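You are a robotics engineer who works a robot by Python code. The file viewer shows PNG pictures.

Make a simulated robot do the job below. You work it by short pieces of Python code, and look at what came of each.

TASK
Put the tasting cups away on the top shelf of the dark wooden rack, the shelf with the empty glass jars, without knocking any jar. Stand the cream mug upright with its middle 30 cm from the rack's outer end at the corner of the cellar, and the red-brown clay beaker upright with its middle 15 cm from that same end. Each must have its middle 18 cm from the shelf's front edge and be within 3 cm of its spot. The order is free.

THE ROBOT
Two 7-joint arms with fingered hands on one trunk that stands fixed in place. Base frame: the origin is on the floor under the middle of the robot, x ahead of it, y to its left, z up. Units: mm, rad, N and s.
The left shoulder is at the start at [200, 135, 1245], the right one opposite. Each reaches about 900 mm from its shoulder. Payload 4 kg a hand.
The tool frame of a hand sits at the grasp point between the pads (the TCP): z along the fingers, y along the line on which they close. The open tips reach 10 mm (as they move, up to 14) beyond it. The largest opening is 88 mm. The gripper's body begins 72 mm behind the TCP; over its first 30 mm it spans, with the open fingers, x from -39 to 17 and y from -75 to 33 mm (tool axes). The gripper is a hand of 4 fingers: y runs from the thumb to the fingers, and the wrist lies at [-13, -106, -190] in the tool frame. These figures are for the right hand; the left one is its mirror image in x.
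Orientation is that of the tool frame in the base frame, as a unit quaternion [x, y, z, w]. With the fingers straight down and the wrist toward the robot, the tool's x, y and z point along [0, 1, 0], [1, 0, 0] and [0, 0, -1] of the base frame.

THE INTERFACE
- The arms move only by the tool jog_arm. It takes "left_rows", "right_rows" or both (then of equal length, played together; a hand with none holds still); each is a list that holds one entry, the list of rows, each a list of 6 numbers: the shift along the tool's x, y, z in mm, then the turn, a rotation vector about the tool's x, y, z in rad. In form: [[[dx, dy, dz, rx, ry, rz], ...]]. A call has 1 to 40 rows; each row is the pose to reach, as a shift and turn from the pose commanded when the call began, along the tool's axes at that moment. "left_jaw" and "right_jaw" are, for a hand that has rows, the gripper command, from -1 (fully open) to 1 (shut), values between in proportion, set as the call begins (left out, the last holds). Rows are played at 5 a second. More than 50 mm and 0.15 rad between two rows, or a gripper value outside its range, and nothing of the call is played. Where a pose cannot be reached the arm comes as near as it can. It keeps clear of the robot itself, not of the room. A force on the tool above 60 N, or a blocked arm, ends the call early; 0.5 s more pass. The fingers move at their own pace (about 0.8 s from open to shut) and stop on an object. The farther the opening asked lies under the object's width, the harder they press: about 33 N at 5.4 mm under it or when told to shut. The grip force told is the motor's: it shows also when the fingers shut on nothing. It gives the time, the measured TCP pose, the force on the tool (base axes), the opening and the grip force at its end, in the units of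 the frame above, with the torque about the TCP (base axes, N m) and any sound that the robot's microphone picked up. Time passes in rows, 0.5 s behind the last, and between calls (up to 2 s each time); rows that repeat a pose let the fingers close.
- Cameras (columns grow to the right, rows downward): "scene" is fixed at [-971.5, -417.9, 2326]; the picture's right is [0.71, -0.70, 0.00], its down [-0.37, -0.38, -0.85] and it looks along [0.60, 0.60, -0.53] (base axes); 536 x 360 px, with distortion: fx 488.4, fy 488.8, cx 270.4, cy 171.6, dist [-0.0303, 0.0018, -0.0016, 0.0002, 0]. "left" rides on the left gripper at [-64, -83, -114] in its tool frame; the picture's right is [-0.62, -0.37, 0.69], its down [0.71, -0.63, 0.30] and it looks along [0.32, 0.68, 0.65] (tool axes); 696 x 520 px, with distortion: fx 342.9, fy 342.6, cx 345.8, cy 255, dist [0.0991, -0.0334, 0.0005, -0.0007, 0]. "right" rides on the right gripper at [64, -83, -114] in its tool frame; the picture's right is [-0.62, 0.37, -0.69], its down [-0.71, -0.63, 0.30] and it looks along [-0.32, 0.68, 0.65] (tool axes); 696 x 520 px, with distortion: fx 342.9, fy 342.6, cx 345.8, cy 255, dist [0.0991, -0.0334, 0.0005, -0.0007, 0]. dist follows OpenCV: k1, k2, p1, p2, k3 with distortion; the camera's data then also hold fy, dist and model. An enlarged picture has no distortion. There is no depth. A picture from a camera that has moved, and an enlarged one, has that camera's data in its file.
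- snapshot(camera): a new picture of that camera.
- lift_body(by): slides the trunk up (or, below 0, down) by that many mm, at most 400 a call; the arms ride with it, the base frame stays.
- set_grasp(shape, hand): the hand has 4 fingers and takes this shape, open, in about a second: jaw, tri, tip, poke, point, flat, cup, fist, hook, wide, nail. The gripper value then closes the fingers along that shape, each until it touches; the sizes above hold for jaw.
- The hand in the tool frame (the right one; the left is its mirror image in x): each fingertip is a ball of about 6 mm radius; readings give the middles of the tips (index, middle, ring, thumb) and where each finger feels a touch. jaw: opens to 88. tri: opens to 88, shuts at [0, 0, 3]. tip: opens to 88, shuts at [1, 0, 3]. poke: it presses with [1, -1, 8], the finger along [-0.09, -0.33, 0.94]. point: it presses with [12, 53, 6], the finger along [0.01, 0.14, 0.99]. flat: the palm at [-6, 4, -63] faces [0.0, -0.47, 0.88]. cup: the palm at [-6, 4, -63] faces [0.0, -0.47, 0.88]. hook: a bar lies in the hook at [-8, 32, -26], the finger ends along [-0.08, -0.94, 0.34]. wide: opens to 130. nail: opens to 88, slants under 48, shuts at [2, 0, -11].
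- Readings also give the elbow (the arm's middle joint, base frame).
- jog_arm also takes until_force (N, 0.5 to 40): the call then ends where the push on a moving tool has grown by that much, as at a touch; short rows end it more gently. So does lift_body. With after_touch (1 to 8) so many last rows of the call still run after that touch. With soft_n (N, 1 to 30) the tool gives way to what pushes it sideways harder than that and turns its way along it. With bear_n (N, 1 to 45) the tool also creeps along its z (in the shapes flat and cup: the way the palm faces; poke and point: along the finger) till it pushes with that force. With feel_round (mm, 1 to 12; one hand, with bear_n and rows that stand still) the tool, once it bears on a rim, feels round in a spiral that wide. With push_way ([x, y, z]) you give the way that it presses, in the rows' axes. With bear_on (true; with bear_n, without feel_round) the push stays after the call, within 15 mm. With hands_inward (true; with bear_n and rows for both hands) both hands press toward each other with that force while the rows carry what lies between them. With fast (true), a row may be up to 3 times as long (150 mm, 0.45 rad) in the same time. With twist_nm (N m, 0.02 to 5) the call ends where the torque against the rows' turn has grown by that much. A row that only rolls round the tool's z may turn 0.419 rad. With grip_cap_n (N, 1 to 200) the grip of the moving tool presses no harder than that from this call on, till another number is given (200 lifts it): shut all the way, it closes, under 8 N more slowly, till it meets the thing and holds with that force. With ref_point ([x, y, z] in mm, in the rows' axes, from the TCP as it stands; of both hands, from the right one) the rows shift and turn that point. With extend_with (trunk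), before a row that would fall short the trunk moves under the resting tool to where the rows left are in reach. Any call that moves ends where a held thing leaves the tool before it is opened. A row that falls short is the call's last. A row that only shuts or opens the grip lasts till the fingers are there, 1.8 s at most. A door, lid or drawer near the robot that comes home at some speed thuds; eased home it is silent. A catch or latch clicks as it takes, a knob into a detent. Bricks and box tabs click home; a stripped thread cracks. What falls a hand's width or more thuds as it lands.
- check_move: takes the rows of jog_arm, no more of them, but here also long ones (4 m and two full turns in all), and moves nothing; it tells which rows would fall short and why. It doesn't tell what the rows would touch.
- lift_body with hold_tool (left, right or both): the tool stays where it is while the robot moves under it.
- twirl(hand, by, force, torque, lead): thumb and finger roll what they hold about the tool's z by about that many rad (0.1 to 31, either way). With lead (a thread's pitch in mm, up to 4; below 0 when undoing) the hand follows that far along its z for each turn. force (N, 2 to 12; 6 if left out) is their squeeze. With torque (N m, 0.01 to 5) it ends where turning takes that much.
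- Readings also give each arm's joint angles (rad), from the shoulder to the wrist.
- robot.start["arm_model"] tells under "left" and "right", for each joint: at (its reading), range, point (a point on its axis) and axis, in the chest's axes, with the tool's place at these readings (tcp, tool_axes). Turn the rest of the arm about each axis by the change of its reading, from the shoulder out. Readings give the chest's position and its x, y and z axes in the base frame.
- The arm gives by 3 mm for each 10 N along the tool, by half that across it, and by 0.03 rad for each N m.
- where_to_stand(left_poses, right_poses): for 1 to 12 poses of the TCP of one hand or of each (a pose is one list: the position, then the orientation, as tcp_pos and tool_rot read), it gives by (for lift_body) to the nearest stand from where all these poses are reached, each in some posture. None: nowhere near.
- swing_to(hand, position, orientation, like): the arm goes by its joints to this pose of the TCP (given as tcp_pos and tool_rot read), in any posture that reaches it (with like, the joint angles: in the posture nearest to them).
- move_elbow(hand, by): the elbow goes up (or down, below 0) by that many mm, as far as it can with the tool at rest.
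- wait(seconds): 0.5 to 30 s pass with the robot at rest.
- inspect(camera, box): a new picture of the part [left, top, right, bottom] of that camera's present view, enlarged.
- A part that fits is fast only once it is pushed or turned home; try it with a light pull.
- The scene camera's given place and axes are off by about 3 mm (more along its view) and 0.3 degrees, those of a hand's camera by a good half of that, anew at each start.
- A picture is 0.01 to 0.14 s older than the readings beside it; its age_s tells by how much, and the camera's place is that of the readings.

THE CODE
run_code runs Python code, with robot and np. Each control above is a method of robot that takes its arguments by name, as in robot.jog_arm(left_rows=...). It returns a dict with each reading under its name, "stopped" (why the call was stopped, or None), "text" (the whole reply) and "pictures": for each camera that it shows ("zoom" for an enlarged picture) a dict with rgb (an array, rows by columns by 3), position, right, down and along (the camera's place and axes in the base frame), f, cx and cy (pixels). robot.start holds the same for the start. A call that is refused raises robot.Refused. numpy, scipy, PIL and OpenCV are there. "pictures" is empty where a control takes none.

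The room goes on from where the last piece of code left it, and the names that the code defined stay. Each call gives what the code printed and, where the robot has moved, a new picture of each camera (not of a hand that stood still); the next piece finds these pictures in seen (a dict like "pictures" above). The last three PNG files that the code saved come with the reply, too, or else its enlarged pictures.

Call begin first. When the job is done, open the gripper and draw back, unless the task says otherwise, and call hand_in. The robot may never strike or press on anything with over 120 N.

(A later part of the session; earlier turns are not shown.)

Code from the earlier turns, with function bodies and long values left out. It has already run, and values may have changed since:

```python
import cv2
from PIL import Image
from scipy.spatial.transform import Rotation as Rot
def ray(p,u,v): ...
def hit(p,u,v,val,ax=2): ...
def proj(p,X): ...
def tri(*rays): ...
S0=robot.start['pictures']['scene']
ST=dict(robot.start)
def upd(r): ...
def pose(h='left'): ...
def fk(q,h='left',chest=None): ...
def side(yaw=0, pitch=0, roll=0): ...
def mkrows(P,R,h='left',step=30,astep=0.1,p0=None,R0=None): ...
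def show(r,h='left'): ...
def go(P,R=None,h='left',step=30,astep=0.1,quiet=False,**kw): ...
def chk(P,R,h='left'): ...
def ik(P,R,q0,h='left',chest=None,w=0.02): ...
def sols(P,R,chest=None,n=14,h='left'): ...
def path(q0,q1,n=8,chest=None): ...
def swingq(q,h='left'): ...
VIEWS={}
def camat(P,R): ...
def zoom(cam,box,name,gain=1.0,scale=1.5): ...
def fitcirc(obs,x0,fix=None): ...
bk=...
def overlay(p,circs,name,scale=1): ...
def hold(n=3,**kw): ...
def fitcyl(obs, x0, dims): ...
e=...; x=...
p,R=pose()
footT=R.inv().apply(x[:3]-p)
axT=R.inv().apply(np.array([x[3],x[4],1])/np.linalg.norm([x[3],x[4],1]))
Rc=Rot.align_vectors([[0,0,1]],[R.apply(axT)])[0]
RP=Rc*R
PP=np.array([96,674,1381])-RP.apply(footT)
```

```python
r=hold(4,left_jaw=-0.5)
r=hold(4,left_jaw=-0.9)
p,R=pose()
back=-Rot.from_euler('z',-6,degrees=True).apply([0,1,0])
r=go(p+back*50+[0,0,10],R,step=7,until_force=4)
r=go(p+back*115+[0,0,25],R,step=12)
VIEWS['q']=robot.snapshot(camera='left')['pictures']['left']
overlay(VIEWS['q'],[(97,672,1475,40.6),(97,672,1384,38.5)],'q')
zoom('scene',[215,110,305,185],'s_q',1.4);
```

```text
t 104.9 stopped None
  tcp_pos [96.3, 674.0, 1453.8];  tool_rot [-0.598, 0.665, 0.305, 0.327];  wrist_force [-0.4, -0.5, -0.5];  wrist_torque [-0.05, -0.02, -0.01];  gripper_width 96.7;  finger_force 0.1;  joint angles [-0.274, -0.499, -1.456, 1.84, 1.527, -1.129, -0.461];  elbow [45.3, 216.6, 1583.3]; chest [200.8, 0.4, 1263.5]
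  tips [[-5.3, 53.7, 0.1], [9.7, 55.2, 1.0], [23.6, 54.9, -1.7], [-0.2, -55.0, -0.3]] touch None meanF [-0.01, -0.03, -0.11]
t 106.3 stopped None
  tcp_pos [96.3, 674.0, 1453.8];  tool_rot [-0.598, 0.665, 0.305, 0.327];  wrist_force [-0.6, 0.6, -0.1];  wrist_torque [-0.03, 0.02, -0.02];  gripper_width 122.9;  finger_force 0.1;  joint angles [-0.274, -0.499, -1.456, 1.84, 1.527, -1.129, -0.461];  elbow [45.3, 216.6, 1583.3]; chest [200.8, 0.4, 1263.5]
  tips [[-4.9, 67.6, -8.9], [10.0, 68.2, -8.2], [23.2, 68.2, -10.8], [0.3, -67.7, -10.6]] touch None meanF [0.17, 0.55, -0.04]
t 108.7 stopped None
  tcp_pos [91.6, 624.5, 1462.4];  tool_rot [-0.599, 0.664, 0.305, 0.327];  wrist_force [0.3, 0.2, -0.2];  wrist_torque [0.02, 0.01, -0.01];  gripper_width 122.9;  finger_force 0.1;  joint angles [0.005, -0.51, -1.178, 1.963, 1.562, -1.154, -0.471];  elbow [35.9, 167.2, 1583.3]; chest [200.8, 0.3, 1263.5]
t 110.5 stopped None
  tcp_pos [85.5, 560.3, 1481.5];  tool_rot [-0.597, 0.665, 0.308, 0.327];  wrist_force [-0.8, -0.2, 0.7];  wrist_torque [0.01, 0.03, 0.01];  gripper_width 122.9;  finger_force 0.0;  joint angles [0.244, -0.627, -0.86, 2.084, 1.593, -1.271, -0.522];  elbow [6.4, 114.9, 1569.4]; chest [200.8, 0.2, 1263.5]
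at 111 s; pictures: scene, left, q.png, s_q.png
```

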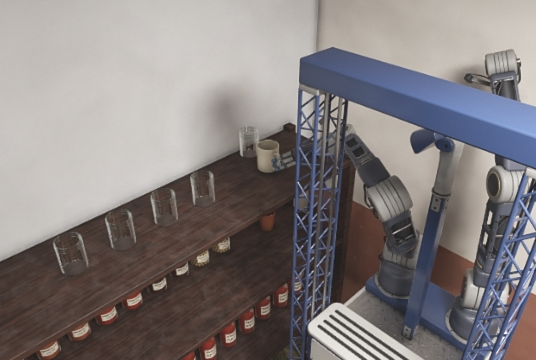

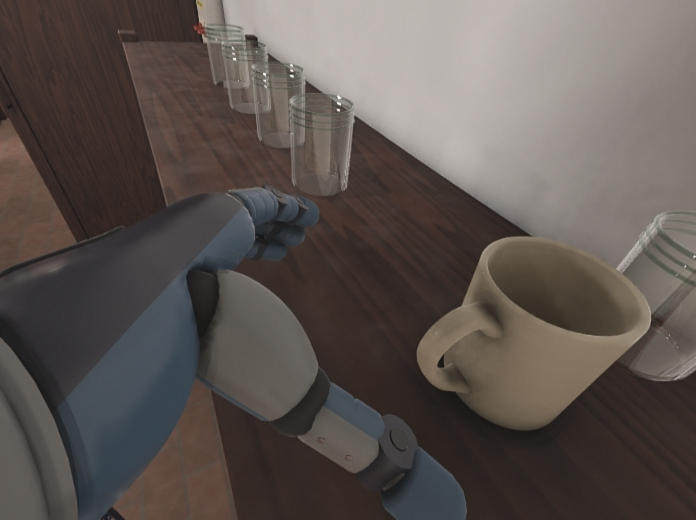

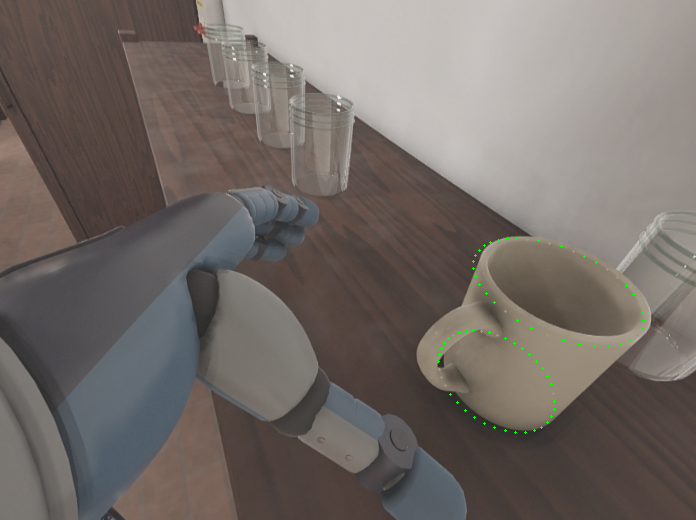

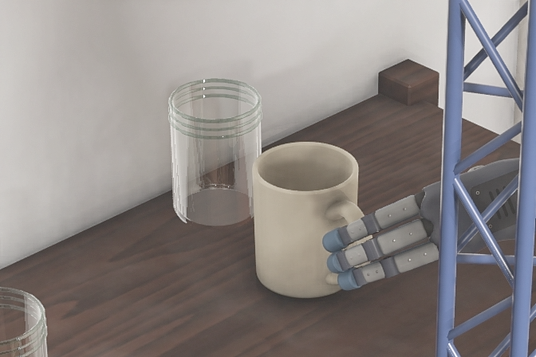

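```python
RB=side(-12,25)
_=chk([130,415,1530],RB)
r=go([130,415,1530],RB,step=20)
assert r['left_tcp_pos'][1]<425
r=upd(robot.lift_body(by=-180));show(r)
if not r['stopped']:
    r=upd(robot.lift_body(by=-180));show(r)
```

```text
every row is in reach
left fingertips at the last pose, as now bent (base frame): [[61.0, 423.0, 1537.0], [58.0, 417.0, 1523.0], [57.0, 409.0, 1513.0], [192.0, 391.0, 1533.0]]
t 112.7 stopped None
  tcp_pos [128.5, 413.7, 1527.6];  tool_rot [-0.528, 0.657, 0.336, 0.42];  wrist_force [-0.3, 0.2, -0.6];  wrist_torque [-0.02, -0.02, 0.02];  gripper_width 122.9;  finger_force 0.0;  joint angles [0.415, -0.955, -0.271, 2.314, 1.71, -1.506, -0.497];  elbow [-53.7, 35.0, 1500.9]; chest [200.7, 0.0, 1263.6]
t 115.4 stopped None
  tcp_pos [126.7, 414.4, 1347.6];  tool_rot [-0.528, 0.657, 0.336, 0.42];  wrist_force [-0.1, -0.5, 0.5];  wrist_torque [0.0, 0.02, 0.02];  gripper_width 122.9;  finger_force 0.1;  joint angles [0.403, -0.96, -0.272, 2.318, 1.707, -1.517, -0.494];  elbow [-54.7, 36.5, 1320.3]; chest [200.8, 1.7, 1085.7]
t 118.2 stopped None
  tcp_pos [128.5, 414.4, 1168.9];  tool_rot [-0.529, 0.657, 0.336, 0.419];  wrist_force [0.8, -1.1, 0.2];  wrist_torque [0.0, 0.0, 0.02];  gripper_width 122.9;  finger_force 0.0;  joint angles [0.4, -0.956, -0.271, 2.313, 1.709, -1.52, -0.497];  elbow [-53.5, 37.0, 1142.6]; chest [200.6, -0.1, 903.2]
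at 118 s; pictures: scene, right, left
```

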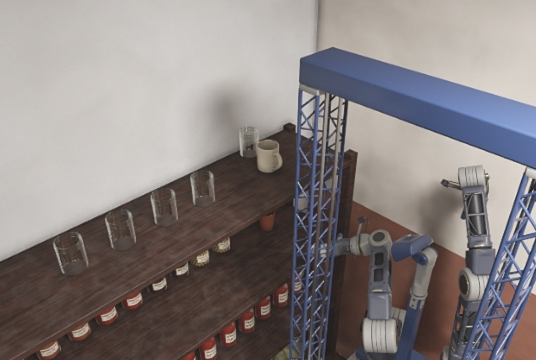

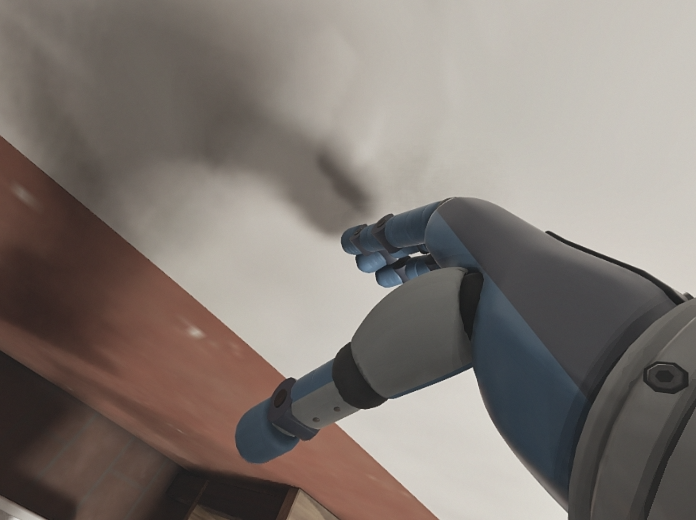

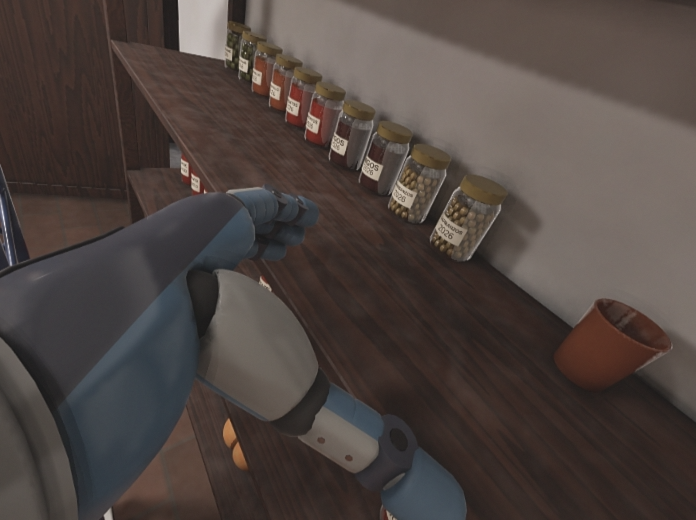

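```python
fw=Rot.from_euler('z',-12,degrees=True).apply([0,1,0])
PB=np.array([185,773,1060.])
_=chk([145,570,1110],RB)
r=go([145,570,1110],RB,step=20)
_=chk(PB-80*fw+[0,0,10],RB)
r=go(PB-80*fw+[0,0,10],RB,step=12,until_force=6)
VIEWS['r']=robot.snapshot(camera='left')['pictures']['left']
overlay(VIEWS['r'],[(185,774,1086,36),(185,774,1002,26.5)],'r')
print(fk(ST['left_joint angles'])[2][3:].round())
zoom('left',[370,200,620,400],'r_bk',1.5);
```

```text
every row is in reach
left fingertips at the last pose, as now bent (base frame): [[76.0, 578.0, 1117.0], [74.0, 573.0, 1103.0], [73.0, 565.0, 1093.0], [208.0, 547.0, 1113.0]]
t 120.4 stopped None
  tcp_pos [142.7, 570.2, 1107.8];  tool_rot [-0.531, 0.655, 0.339, 0.417];  wrist_force [0.2, -0.4, 0.0];  wrist_torque [0.0, 0.01, 0.02];  gripper_width 122.9;  finger_force 0.0;  joint angles [0.164, -0.639, -0.86, 2.243, 1.388, -1.199, -0.192];  elbow [1.6, 129.7, 1210.0]; chest [200.6, -0.0, 902.8]
every row is in reach
left fingertips at the last pose, as now bent (base frame): [[102.0, 703.0, 1079.0], [100.0, 698.0, 1065.0], [98.0, 690.0, 1055.0], [233.0, 672.0, 1075.0]]
t 126.1 stopped None
  tcp_pos [169.9, 695.3, 1072.0];  tool_rot [-0.532, 0.655, 0.338, 0.416];  wrist_force [0.5, 0.4, -0.7];  wrist_torque [0.01, 0.01, 0.0];  gripper_width 122.9;  finger_force 0.0;  joint angles [-0.438, -0.471, -1.578, 1.981, 1.258, -1.037, -0.042];  elbow [65.9, 239.2, 1226.0]; chest [200.7, 0.2, 902.9]
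[[  67.  238. 1224.]
 [ 115.  335. 1218.]
 [ 234.  499. 1140.]
 [ 203.  558. 1117.]]
at 126 s; pictures: scene, left, r.png, r_bk.png
```

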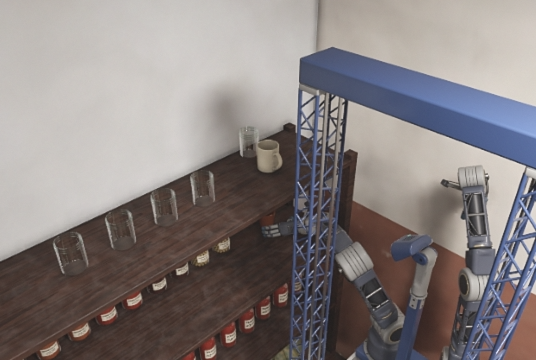

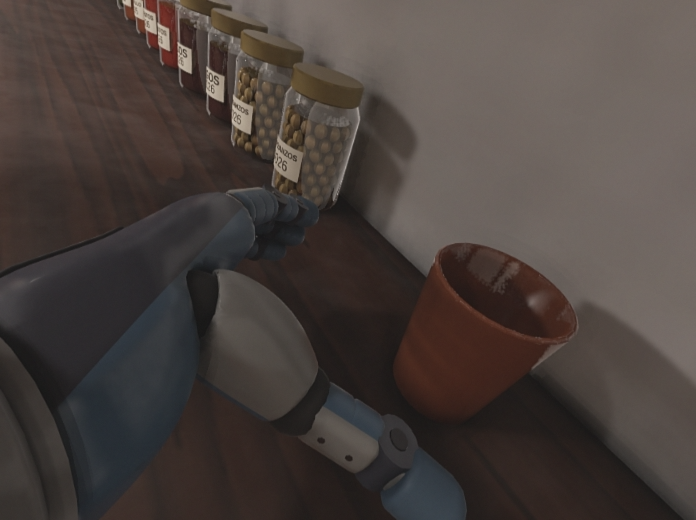

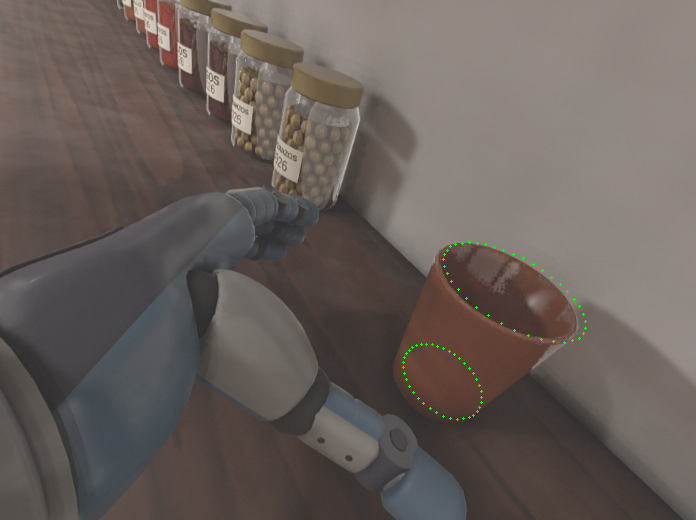

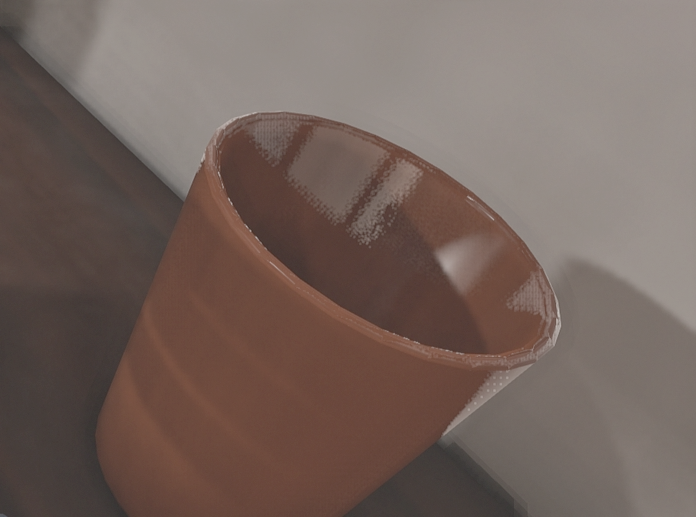

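```python
rr=('r_bk',[(204,160),(220,126),(255,112),(320,116),(400,145),(480,195),(540,258),(561,320),(545,356),(495,370),(420,360),(340,323),(260,265),(220,212)])
rf=('r',[(394,370),(400,392),(420,410),(445,420),(468,417)])
x,e=fitcirc([rr],[185,770,1086,36],{2:1086});print(x,e)
print(fitcirc([rr,bk[0]],[185,770,1086,36]),fitcirc([rf],[185,770,1002,26],{2:1002}))
PB=np.array([x[0],x[1],1061.])+2*fw
r=go(PB,RB,step=7,until_force=4)
r=hold(3,left_jaw=-0.38,grip_cap_n=5)
VIEWS['s']=robot.snapshot(camera='left')['pictures']['left']
overlay(VIEWS['s'],[(x[0],x[1],1086,36),(x[0],x[1],1002,26.5)],'s')
zoom('scene',[232,190,322,250],'s_s',1.5);
```

```text
[ 184.085  768.149 1086.      36.539] 0.7047336746567883
(array([ 185.914,  762.642, 1090.336,   35.41 ]), np.float64(1.6568752167984797)) (array([ 182.978,  768.385, 1002.   ,   27.699]), np.float64(0.9995334782356783))
t 129.7 stopped None
  tcp_pos [185.0, 769.8, 1057.5];  tool_rot [-0.532, 0.655, 0.338, 0.416];  wrist_force [-0.3, -0.3, 0.4];  wrist_torque [0.0, 0.01, 0.04];  gripper_width 122.9;  finger_force 0.0;  joint angles [-0.782, -0.637, -1.813, 1.744, 1.178, -1.112, -0.12];  elbow [68.8, 314.7, 1189.3]; chest [200.7, 0.2, 902.9]
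t 131.1 stopped None
  tcp_pos [185.1, 769.7, 1057.6];  tool_rot [-0.532, 0.655, 0.338, 0.416];  wrist_force [-0.4, -0.5, -0.6];  wrist_torque [0.03, -0.01, -0.02];  gripper_width 89.5;  finger_force 0.0;  joint angles [-0.78, -0.637, -1.812, 1.744, 1.178, -1.112, -0.12];  elbow [68.8, 314.7, 1189.3]; chest [200.7, 0.3, 902.9]
  tips [[-5.3, 51.1, 2.3], [10.0, 51.3, 3.3], [23.1, 51.1, 0.2], [0.0, -52.8, 1.1]] touch None meanF [0.06, 0.05, -0.08]
at 131 s; pictures: scene, left, s.png, s_s.png
```

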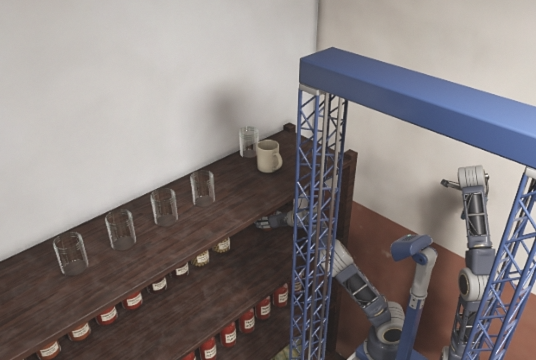

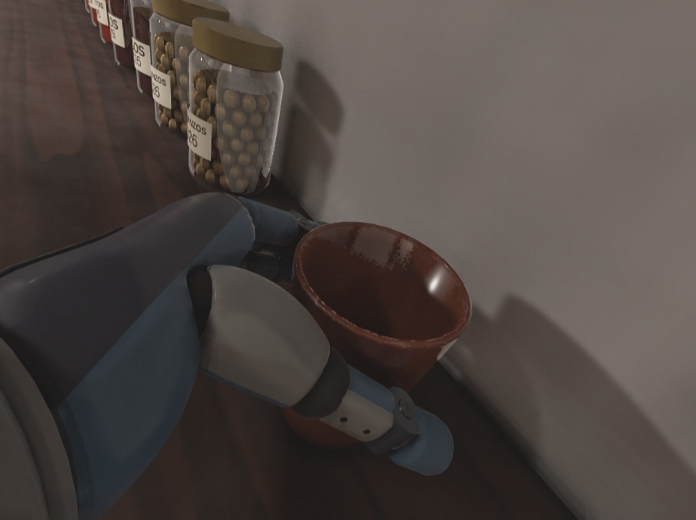

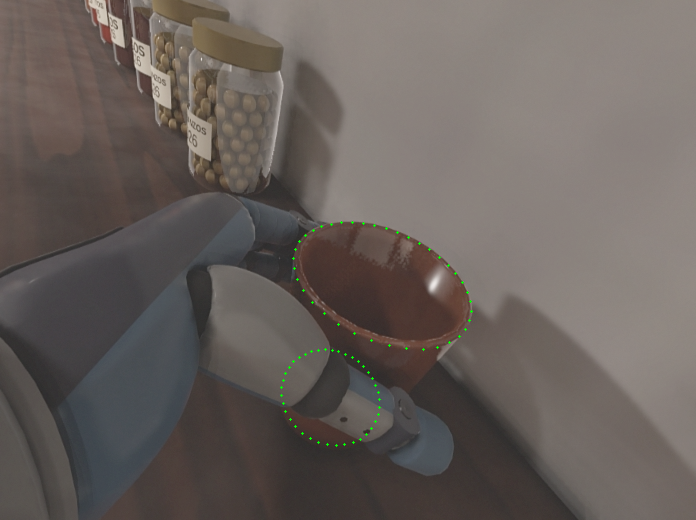

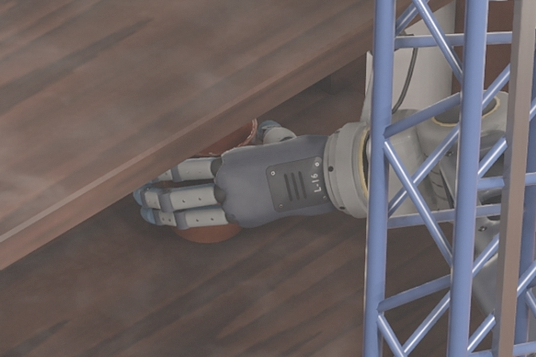

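```python
r=hold(6,left_jaw=1,grip_cap_n=5)
r=hold(4,left_jaw=1,grip_cap_n=12)
PG,RG=pose()
r=go(PG+[0,0,20],RG,step=4)
r=hold(4)
VIEWS['t']=robot.snapshot(camera='left')['pictures']['left']
r=upd(robot.wait(seconds=4));show(r);print(r['left_fingertips'],r.get('left_touch'))
VIEWS['t2']=robot.snapshot(camera='left')['pictures']['left']
a=VIEWS['t']['rgb'].astype(float);b=VIEWS['t2']['rgb'].astype(float);b*=a.mean()/b.mean()
Image.fromarray(np.clip(128+4*(a-b),0,255).astype(np.uint8)).save('diff.png')
zoom('left',[220,200,500,470],'t_bk',1.7);
```

```text
t 133.5 stopped None
  tcp_pos [184.8, 770.3, 1057.6];  tool_rot [-0.532, 0.655, 0.338, 0.416];  wrist_force [-0.3, -0.5, 0.6];  wrist_torque [0.02, -0.03, 0.02];  gripper_width 60.9;  finger_force 5.3;  joint angles [-0.782, -0.637, -1.813, 1.742, 1.178, -1.112, -0.122];  elbow [67.8, 316.5, 1187.5]; chest [200.7, 0.3, 902.9]
  tips [[-4.8, 37.3, 3.1], [8.4, 34.7, 2.7], [22.0, 32.7, -0.1], [0.0, -38.2, 3.3]] touch [[-5.2, 33.1, 1.1], [9.4, 30.8, 4.0], [22.6, 28.1, 1.7], [-0.7, -33.9, -3.9]] meanF [-0.01, 0.01, 0.11]
t 134.4 stopped None
  tcp_pos [184.7, 770.2, 1057.6];  tool_rot [-0.531, 0.656, 0.339, 0.416];  wrist_force [-0.2, -0.3, 0.2];  wrist_torque [-0.05, 0.04, 0.02];  gripper_width 58.0;  finger_force 11.5;  joint angles [-0.782, -0.637, -1.813, 1.742, 1.178, -1.112, -0.122];  elbow [67.8, 316.5, 1187.5]; chest [200.7, 0.3, 902.9]
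  tips [[-5.5, 35.8, 3.1], [10.2, 35.2, 2.7], [23.0, 31.9, 0.0], [0.2, -37.0, 1.7]] touch [[-5.2, 32.3, 1.0], [8.8, 31.3, 4.2], [21.8, 28.3, 0.8], [-0.8, -33.9, -4.5]] meanF [-0.02, -0.46, 0.14]
t 136.1 stopped None
  tcp_pos [182.7, 768.7, 1080.9];  tool_rot [-0.532, 0.655, 0.338, 0.416];  wrist_force [0.4, 1.5, -2.0];  wrist_torque [-0.03, -0.01, 0.06];  gripper_width 57.8;  finger_force 11.9;  joint angles [-0.766, -0.614, -1.787, 1.702, 1.227, -1.101, -0.183];  elbow [72.8, 307.9, 1194.2]; chest [200.7, 0.3, 902.9]
t 136.9 stopped None
  tcp_pos [182.8, 768.6, 1080.8];  tool_rot [-0.532, 0.655, 0.338, 0.416];  wrist_force [-0.2, -0.2, -1.5];  wrist_torque [-0.03, 0.02, -0.01];  gripper_width 57.8;  finger_force 11.7;  joint angles [-0.766, -0.614, -1.787, 1.702, 1.227, -1.101, -0.182];  elbow [72.8, 307.9, 1194.2]; chest [200.7, 0.3, 902.9]
  tips [[-5.5, 35.8, 3.1], [10.2, 35.2, 2.7], [23.0, 31.9, 0.0], [0.2, -37.0, 1.7]] touch [[-5.1, 33.0, 0.9], [8.9, 31.8, 4.3], [21.7, 27.3, 0.6], [0.2, -34.2, -4.5]] meanF [0.05, 0.31, -1.48]
t 140.9 stopped None
  tcp_pos [182.8, 768.6, 1080.8];  tool_rot [-0.532, 0.655, 0.338, 0.416];  wrist_force [0.1, -0.6, -1.9];  wrist_torque [0.0, 0.01, 0.02];  gripper_width 57.5;  finger_force 11.8;  joint angles [-0.766, -0.614, -1.787, 1.702, 1.227, -1.101, -0.182];  elbow [72.8, 307.9, 1194.2]; chest [200.7, 0.3, 902.9]
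[[-4.1, 34.3, 3.3], [9.0, 34.9, 2.8], [21.6, 32.0, 1.0], [-0.2, -37.0, 1.7]] [[-5.3, 32.8, 2.1], [8.5, 30.7, 3.4], [22.3, 28.1, -0.4], [0.5, -33.5, -4.3]]
at 141 s; pictures: scene, left, diff.png, t_bk.png
```

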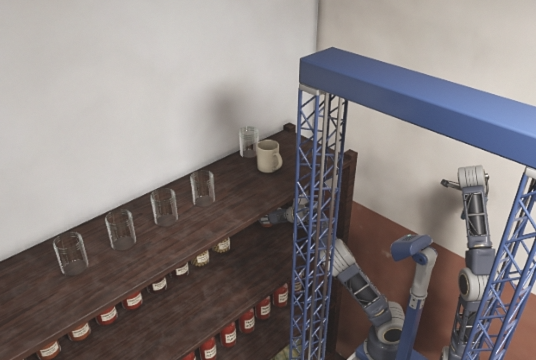

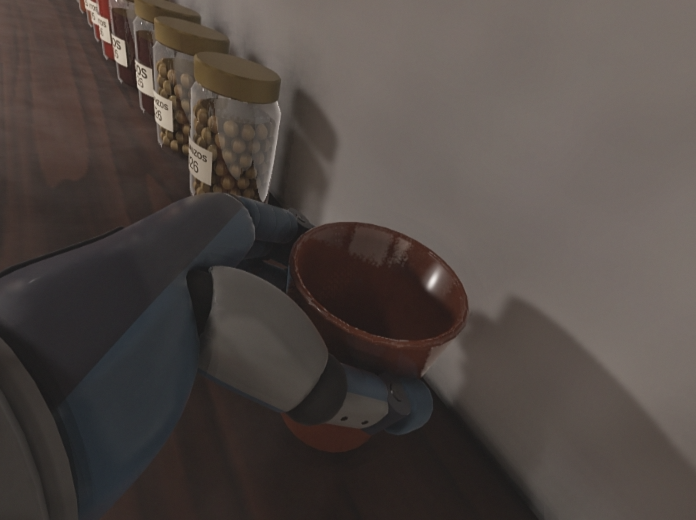

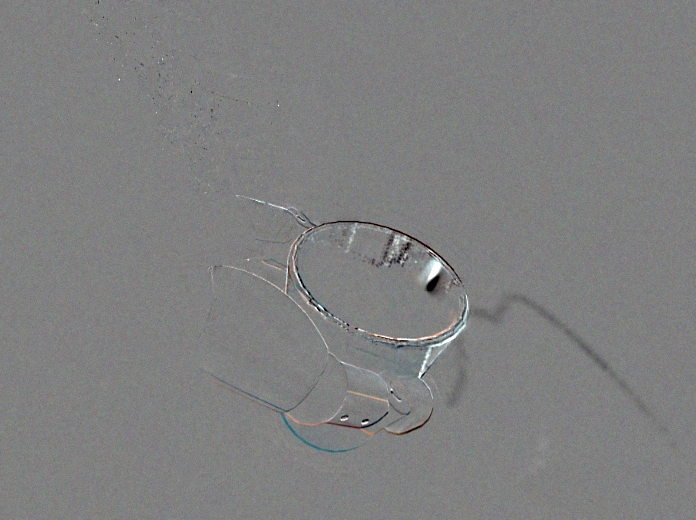

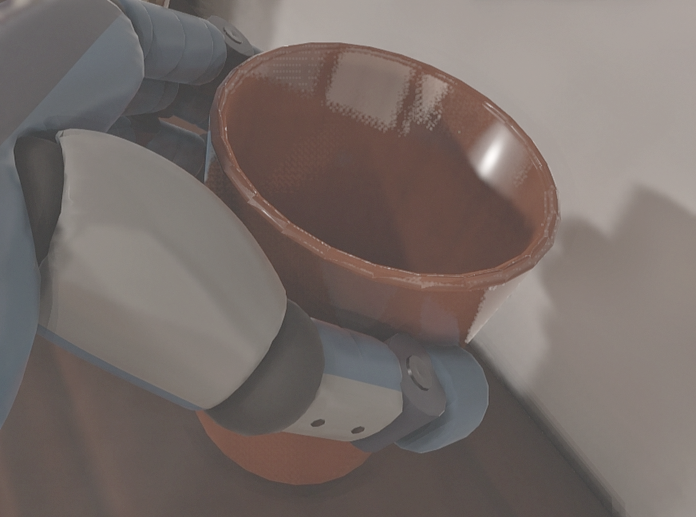

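```python
_=chk([145,580,1110],RG)
r=go([145,580,1110],RG,step=14)
_=chk([125,420,1125],RG)
r=go([125,420,1125],RG,step=14)
print(r['left_fingertips'],r.get('left_touch'))
```

```text
every row is in reach
left fingertips at the last pose, as now bent (base frame): [[111.0, 593.0, 1112.0], [111.0, 587.0, 1099.0], [111.0, 579.0, 1089.0], [181.0, 575.0, 1108.0]]
t 144.2 stopped None
  tcp_pos [143.5, 582.1, 1108.0];  tool_rot [-0.528, 0.657, 0.337, 0.419];  wrist_force [0.2, 0.7, -1.5];  wrist_torque [0.0, -0.03, -0.02];  gripper_width 57.4;  finger_force 12.1;  joint angles [0.18, -0.592, -0.895, 2.217, 1.388, -1.129, -0.183];  elbow [16.7, 133.2, 1216.2]; chest [200.7, 0.1, 902.9]
every row is in reach
left fingertips at the last pose, as now bent (base frame): [[92.0, 431.0, 1129.0], [93.0, 424.0, 1115.0], [93.0, 416.0, 1105.0], [163.0, 413.0, 1125.0]]
t 147.1 stopped None
  tcp_pos [127.1, 417.2, 1124.8];  tool_rot [-0.531, 0.655, 0.339, 0.417];  wrist_force [-0.6, 0.7, -1.0];  wrist_torque [0.01, 0.02, -0.02];  gripper_width 57.4;  finger_force 11.6;  joint angles [0.417, -0.977, -0.311, 2.449, 1.667, -1.475, -0.387];  elbow [-60.4, 31.3, 1136.2]; chest [200.6, -0.1, 903.2]
[[-5.0, 36.0, 3.3], [9.2, 33.7, 3.0], [23.1, 32.2, -0.1], [0.8, -36.6, 2.3]] [[-5.2, 33.9, 0.9], [10.0, 30.8, 3.8], [21.6, 27.3, 0.0], [0.9, -33.5, -4.0]]
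at 147 s; pictures: scene, left
```

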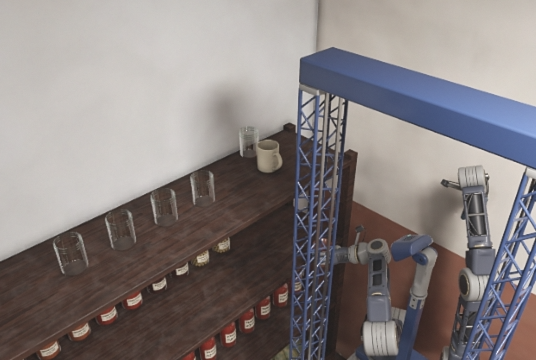

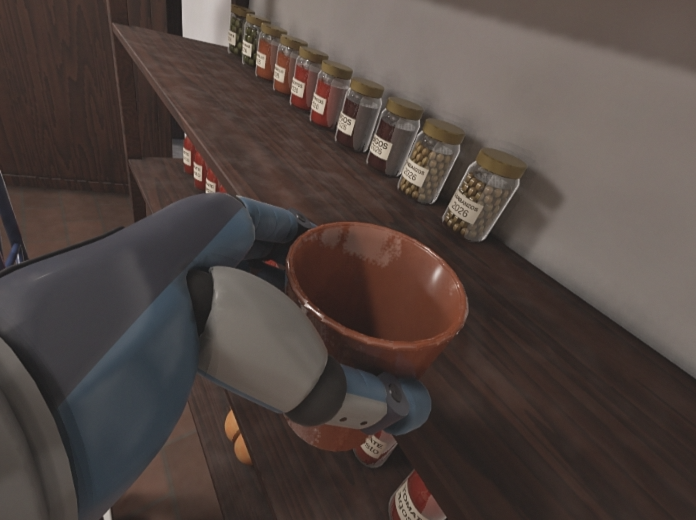

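```python
r=upd(robot.lift_body(by=180));show(r)
if not r['stopped']:
    r=upd(robot.lift_body(by=180));show(r)
print(r['left_fingertips'],r.get('left_touch'))
zoom('left',[220,200,500,470],'u_bk',1.7);
```

```text
t 149.8 stopped None
  tcp_pos [128.2, 417.5, 1306.5];  tool_rot [-0.531, 0.655, 0.339, 0.417];  wrist_force [-0.2, -0.3, -1.3];  wrist_torque [-0.01, -0.01, 0.0];  gripper_width 56.7;  finger_force 12.5;  joint angles [0.41, -0.979, -0.309, 2.445, 1.669, -1.484, -0.389];  elbow [-60.5, 35.3, 1310.9]; chest [201.0, 0.4, 1082.5]
t 152.5 stopped None
  tcp_pos [128.1, 416.9, 1484.7];  tool_rot [-0.531, 0.655, 0.339, 0.417];  wrist_force [-0.4, 0.6, -1.2];  wrist_torque [-0.02, -0.02, 0.02];  gripper_width 56.7;  finger_force 12.4;  joint angles [0.408, -0.979, -0.311, 2.45, 1.667, -1.484, -0.386];  elbow [-60.5, 34.0, 1494.8]; chest [201.4, 0.1, 1262.8]
[[-5.0, 36.0, 3.3], [9.2, 33.7, 3.0], [23.0, 31.4, 0.2], [0.3, -37.2, 1.8]] [[-4.9, 33.0, 1.4], [9.1, 29.9, 4.9], [22.0, 28.9, 1.3], [0.0, -34.4, -4.2]]
at 153 s; pictures: scene, right, left, u_bk.png
```

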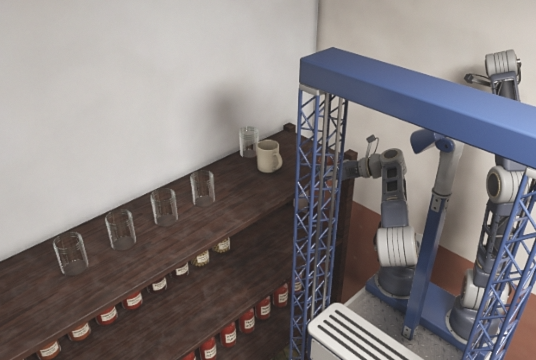

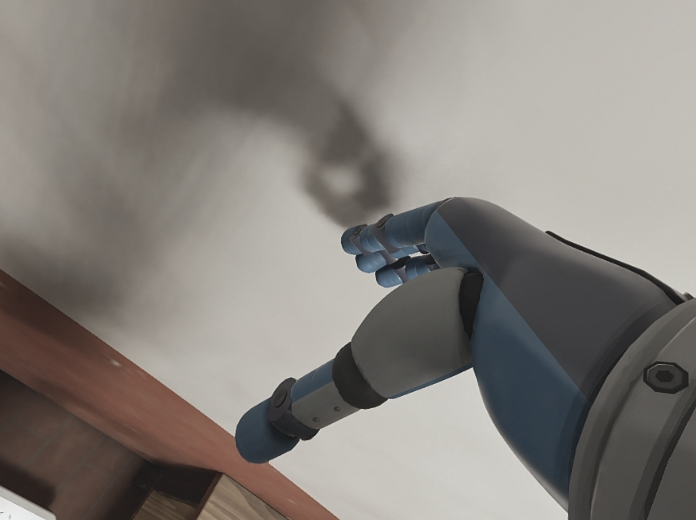

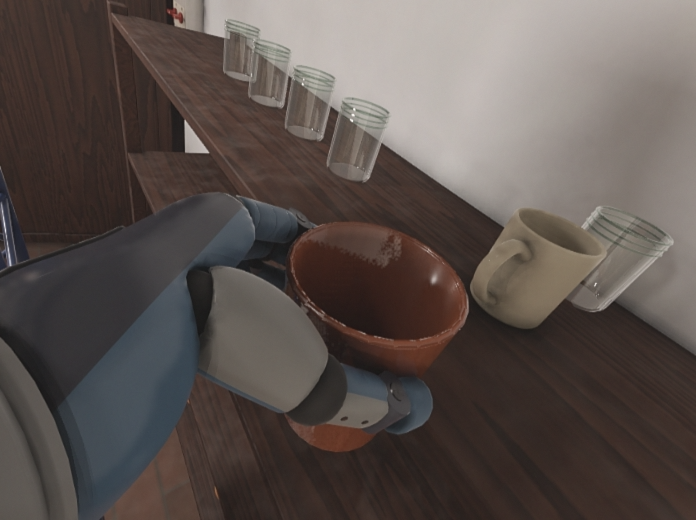

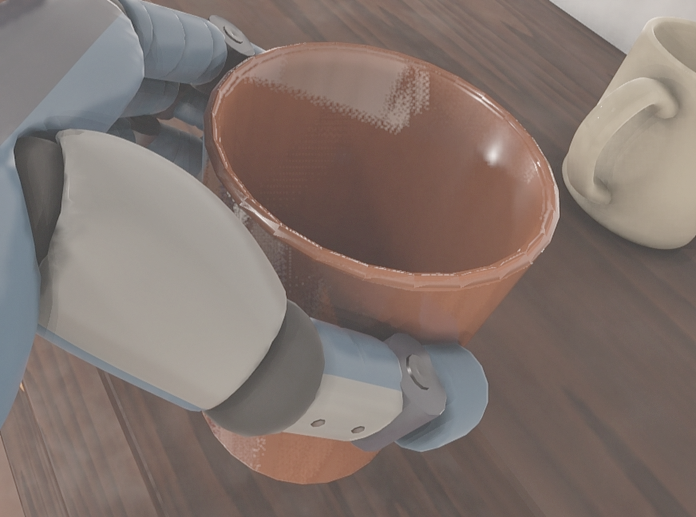

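```python
x,e=fitcyl([('u_bk',[(204,125),(218,82),(260,52),(320,42),(400,54),(470,86),(530,140),(559,205),(540,258),(490,286),(420,292),(340,274),(270,238),(222,185)],0),('u_bk',[(212,430),(235,460),(270,479),(310,484),(350,475)],1)],[128,415,1428,0,0],[(84,36.5),(1,27.5)])
p,R=pose();print(x,e,'foot rel',x[:3]-p)
footT=R.inv().apply(x[:3]-p);axT=R.inv().apply(np.array([x[3],x[4],1])/np.linalg.norm([x[3],x[4],1]))
Rc=Rot.align_vectors([[0,0,1]],[R.apply(axT)])[0];print('corr deg',np.degrees(Rc.as_rotvec()))
assert np.degrees(Rc.magnitude())<6
RP=Rot.from_euler('z',-3,degrees=True)*Rc*R
PP=np.array([246,671,1381])-RP.apply(footT);print(PP)
_=chk([205,530,1485],RP)
r=go([205,530,1485],RP,step=14)
_=chk(PP+[0,0,25],RP)
r=go(PP+[0,0,25],RP,step=10,until_force=6)
r=hold(2)
zoom('scene',[225,110,345,190],'s_v',1.4);
```

```text
[ 128.402  415.253 1428.243   -0.031   -0.028] 0.7010246432334871 foot rel [  0.302  -1.647 -56.457]
corr deg [-1.603  1.779  0.   ]
[ 247.616  674.145 1437.371]
every row is in reach
left fingertips at the last pose, as now bent (base frame): [[170.0, 545.0, 1489.0], [170.0, 538.0, 1476.0], [170.0, 529.0, 1466.0], [240.0, 524.0, 1483.0]]
t 154.9 stopped None
  tcp_pos [204.8, 532.5, 1484.5];  tool_rot [-0.515, 0.679, 0.33, 0.407];  wrist_force [-0.7, -0.5, -1.3];  wrist_torque [-0.01, 0.0, -0.05];  gripper_width 56.7;  finger_force 12.2;  joint angles [0.232, -0.576, -0.623, 2.255, 1.555, -1.267, -0.223];  elbow [30.7, 115.7, 1582.5]; chest [201.5, 0.2, 1263.3]
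every row is in reach
left fingertips at the last pose, as now bent (base frame): [[213.0, 687.0, 1467.0], [213.0, 680.0, 1453.0], [213.0, 671.0, 1443.0], [283.0, 665.0, 1461.0]]
t 162.0 stopped None
  tcp_pos [247.1, 671.8, 1463.6];  tool_rot [-0.512, 0.682, 0.327, 0.407];  wrist_force [0.8, -0.1, -1.8];  wrist_torque [0.02, -0.01, 0.02];  gripper_width 56.7;  finger_force 12.2;  joint angles [0.089, 0.065, -1.234, 1.937, 1.707, -0.625, -0.138];  elbow [229.3, 171.0, 1623.7]; chest [201.7, 0.4, 1262.9]
t 162.5 stopped None
  tcp_pos [247.3, 671.8, 1463.6];  tool_rot [-0.512, 0.682, 0.327, 0.407];  wrist_force [-0.1, -0.7, -1.8];  wrist_torque [-0.01, -0.03, -0.01];  gripper_width 56.7;  finger_force 12.4;  joint angles [0.089, 0.065, -1.234, 1.937, 1.707, -0.623, -0.138];  elbow [232.5, 173.2, 1623.0]; chest [201.7, 0.4, 1262.9]
  tips [[-5.0, 36.0, 3.3], [9.2, 33.7, 3.0], [23.0, 31.4, 0.2], [0.3, -37.2, 1.8]] touch [[-5.2, 32.7, 1.2], [8.6, 29.7, 3.9], [21.6, 27.1, 1.4], [0.9, -34.0, -3.9]] meanF [0.27, 0.09, -1.53]
at 163 s; pictures: scene, left, s_v.png
```

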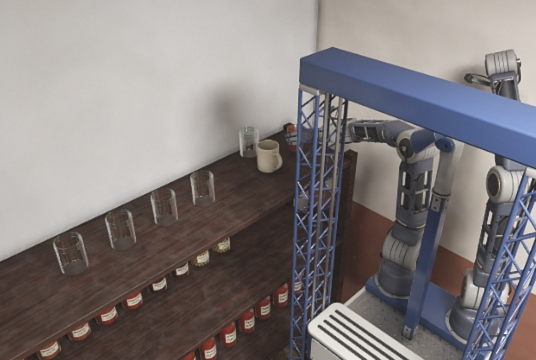

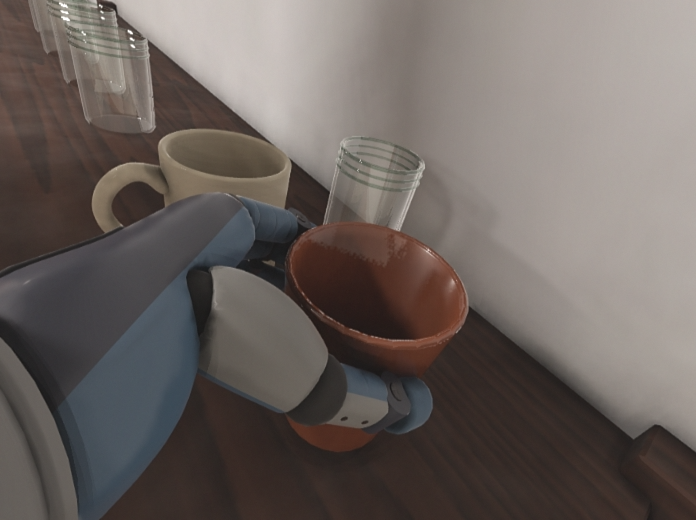

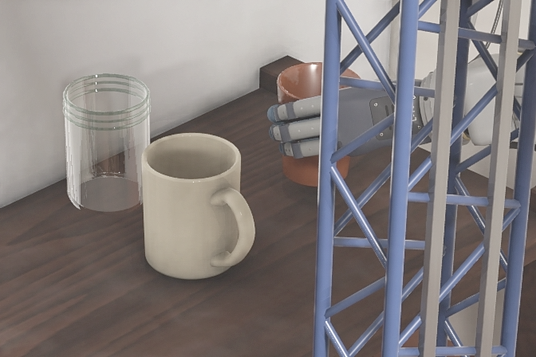

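```python
r=go(PP+[0,0,10],RP,step=4,until_force=3)
r=go(PP+[0,0,-7],RP,step=1.2,until_force=2.5)
r=hold(4)
zoom('scene',[225,110,345,190],'s_v',1.4);
```

```text
t 163.8 stopped None
  tcp_pos [246.8, 674.3, 1448.3];  tool_rot [-0.512, 0.682, 0.327, 0.407];  wrist_force [-0.2, -0.5, -1.6];  wrist_torque [0.01, 0.0, 0.02];  gripper_width 56.7;  finger_force 12.2;  joint angles [0.077, 0.143, -1.302, 1.965, 1.698, -0.538, -0.068];  elbow [257.7, 170.8, 1620.4]; chest [201.3, 0.0, 1264.3]
t 166.4 stopped stopped in row 10 (left hand): the force on the tool changed by as much as was asked; the commanded pose now lies on the row's line, as far along as the tool got
  tcp_pos [248.0, 675.0, 1437.7];  tool_rot [-0.516, 0.678, 0.327, 0.409];  wrist_force [0.0, -0.6, -0.2];  wrist_torque [-0.04, 0.05, -0.02];  gripper_width 56.7;  finger_force 12.0;  joint angles [0.093, 0.171, -1.299, 1.983, 1.686, -0.515, -0.019];  elbow [268.2, 177.3, 1615.4]; chest [201.3, -0.1, 1264.3]
t 167.2 stopped None
  tcp_pos [248.0, 675.1, 1437.8];  tool_rot [-0.517, 0.678, 0.326, 0.41];  wrist_force [0.7, -1.4, -0.1];  wrist_torque [-0.01, 0.06, 0.04];  gripper_width 56.7;  finger_force 12.1;  joint angles [0.093, 0.171, -1.299, 1.983, 1.686, -0.515, -0.019];  elbow [268.2, 177.3, 1615.4]; chest [201.3, -0.1, 1264.3]
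  tips [[-5.0, 36.0, 3.3], [9.5, 33.9, 2.3], [23.0, 31.4, 0.2], [0.3, -37.2, 1.8]] touch [[-4.6, 33.4, 1.4], [8.7, 30.7, 4.6], [22.6, 26.0, -0.2], [0.1, -34.1, -3.9]] meanF [0.13, -0.51, -0.61]
at 167 s; pictures: scene, left, s_v.png
```

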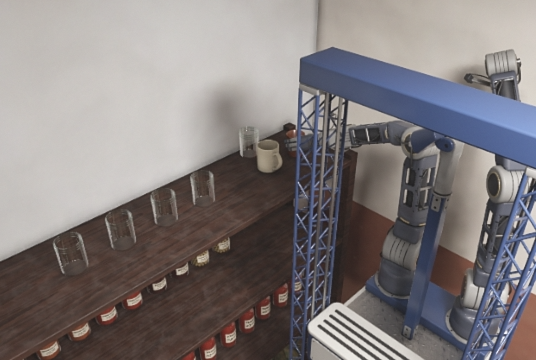

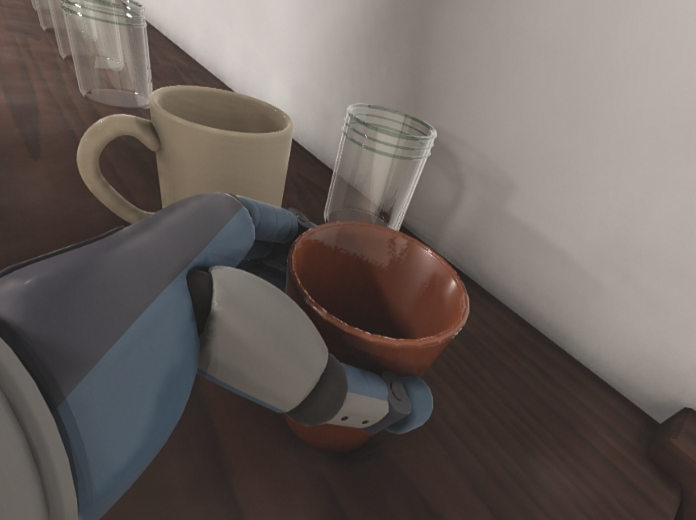

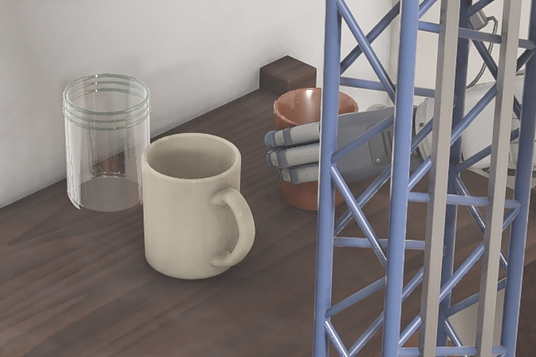

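```python
p,R=pose()
r=go(p+[0,0,-0.6],R,quiet=True)
r=hold(4,left_jaw=-0.2)
r=hold(3,left_jaw=-0.55)
p,R=pose()
back=-Rot.from_euler('z',-15,degrees=True).apply([0,1,0])
r=go(p+back*55+[0,0,6],R,step=7,until_force=4)
r=go(p+back*120+[0,0,35],R,step=12)
VIEWS['w']=robot.snapshot(camera='left')['pictures']['left']
overlay(VIEWS['w'],[(246,672,1465,36.5),(246,672,1382,27.5),(97,674,1475,40.6)],'w')
zoom('scene',[225,110,345,190],'s_w',1.4);
```

```text
t 169.7 stopped None
  tcp_pos [247.9, 675.6, 1437.0];  tool_rot [-0.516, 0.677, 0.326, 0.41];  wrist_force [0.2, -0.7, 0.2];  wrist_torque [-0.01, 0.02, 0.04];  gripper_width 76.8;  finger_force 0.0;  joint angles [0.093, 0.173, -1.299, 1.984, 1.682, -0.515, -0.012];  elbow [268.2, 177.3, 1615.4]; chest [201.2, -0.1, 1264.3]
  tips [[-5.8, 45.9, 2.8], [9.1, 45.9, 3.3], [22.7, 44.4, 0.5], [0.0, -45.8, 1.9]] touch None meanF [-0.52, 0.13, 0.36]
t 170.8 stopped None
  tcp_pos [247.8, 675.6, 1437.0];  tool_rot [-0.516, 0.677, 0.326, 0.41];  wrist_force [-0.6, 0.2, 1.2];  wrist_torque [0.03, 0.01, 0.01];  gripper_width 100.5;  finger_force 0.0;  joint angles [0.093, 0.173, -1.299, 1.984, 1.682, -0.515, -0.012];  elbow [268.2, 177.3, 1615.4]; chest [201.2, -0.1, 1264.3]
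  tips [[-4.9, 56.7, -1.5], [9.2, 56.2, 0.1], [22.5, 57.0, -4.5], [-0.2, -56.2, -2.9]] touch None meanF [-0.26, 0.06, 0.2]
t 173.5 stopped None
  tcp_pos [232.8, 621.3, 1443.0];  tool_rot [-0.516, 0.677, 0.326, 0.41];  wrist_force [-1.2, -0.1, 0.0];  wrist_torque [0.01, -0.01, 0.01];  gripper_width 100.6;  finger_force 0.0;  joint angles [-0.024, -0.264, -1.107, 2.133, 1.466, -0.977, -0.021];  elbow [124.7, 167.4, 1617.4]; chest [201.1, -0.1, 1263.9]
t 175.8 stopped None
  tcp_pos [218.9, 559.2, 1473.3];  tool_rot [-0.516, 0.677, 0.326, 0.41];  wrist_force [-0.5, 0.6, 0.1];  wrist_torque [0.0, 0.01, 0.01];  gripper_width 100.6;  finger_force 0.0;  joint angles [0.105, -0.511, -0.771, 2.224, 1.508, -1.241, -0.155];  elbow [43.3, 141.2, 1590.4]; chest [201.0, -0.2, 1264.7]
at 176 s; pictures: scene, left, w.png, s_w.png
```

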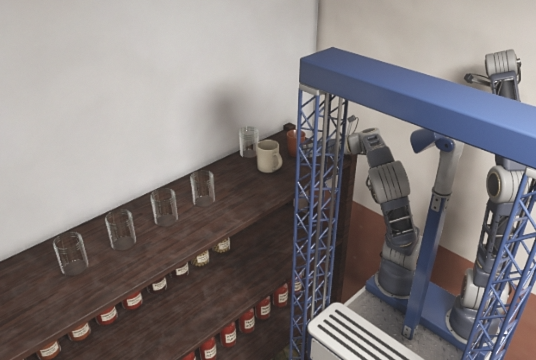

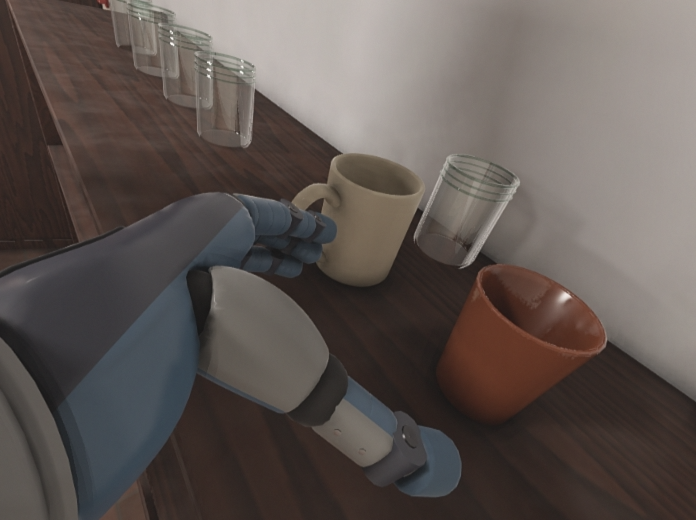

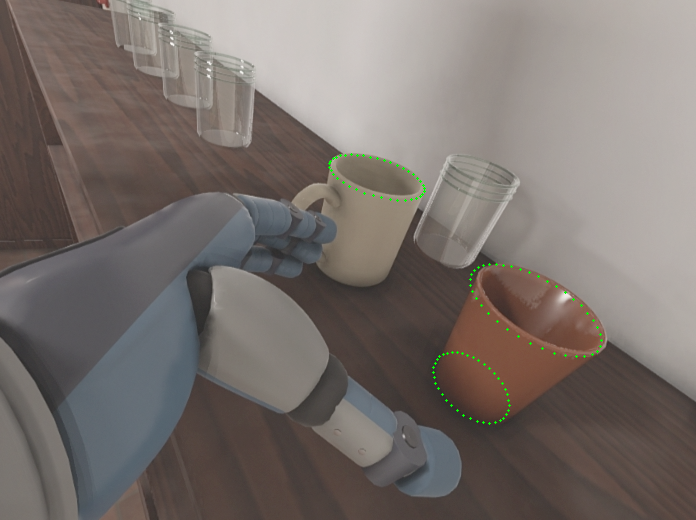

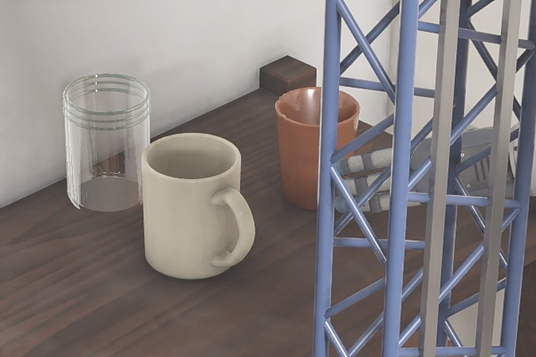

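```python
r=go([200,470,1540],side(-25,30),step=15)
RV=side(-40,32)
_=chk([215,440,1580],RV)
r=go([215,440,1580],RV,step=15,astep=0.06)
r=upd(robot.wait(seconds=1))
VIEWS['x']=robot.snapshot(camera='left')['pictures']['left']
X=VIEWS['x']
Image.fromarray(cv2.resize((255*(X['rgb']/255.)**(1/1.5)).astype(np.uint8),None,fx=2,fy=2,interpolation=cv2.INTER_CUBIC)).save('x2.png')
S1=robot.snapshot(camera='scene')['pictures']['scene']
a=S0['rgb'].astype(float);b=S1['rgb'].astype(float);b*=np.median(a)/np.median(b)
Image.fromarray(np.clip(128+2*(a-b),0,255).astype(np.uint8)).resize((1072,720)).save('diff.png')
```

```text
t 177.8 stopped None
  tcp_pos [200.4, 468.7, 1537.8];  tool_rot [-0.465, 0.732, 0.269, 0.419];  wrist_force [0.4, 0.1, -0.5];  wrist_torque [0.02, -0.04, -0.01];  gripper_width 100.6;  finger_force 0.0;  joint angles [0.194, -0.817, -0.408, 2.173, 1.726, -1.414, -0.592];  elbow [-37.3, 103.9, 1533.0]; chest [200.5, -0.5, 1265.2]
every row is in reach
left fingertips at the last pose, as now bent (base frame): [[171.0, 480.0, 1586.0], [167.0, 475.0, 1574.0], [160.0, 467.0, 1564.0], [255.0, 404.0, 1583.0]]
t 179.3 stopped None
  tcp_pos [212.9, 442.0, 1580.5];  tool_rot [-0.368, 0.792, 0.207, 0.442];  wrist_force [-0.1, -0.1, 0.2];  wrist_torque [0.02, -0.01, 0.01];  gripper_width 100.6;  finger_force 0.1;  joint angles [0.112, -0.918, -0.333, 2.044, 1.845, -1.403, -0.897];  elbow [-63.9, 117.2, 1512.7]; chest [200.5, -0.5, 1265.2]
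at 180 s; pictures: scene, left, x2.png, diff.png
```

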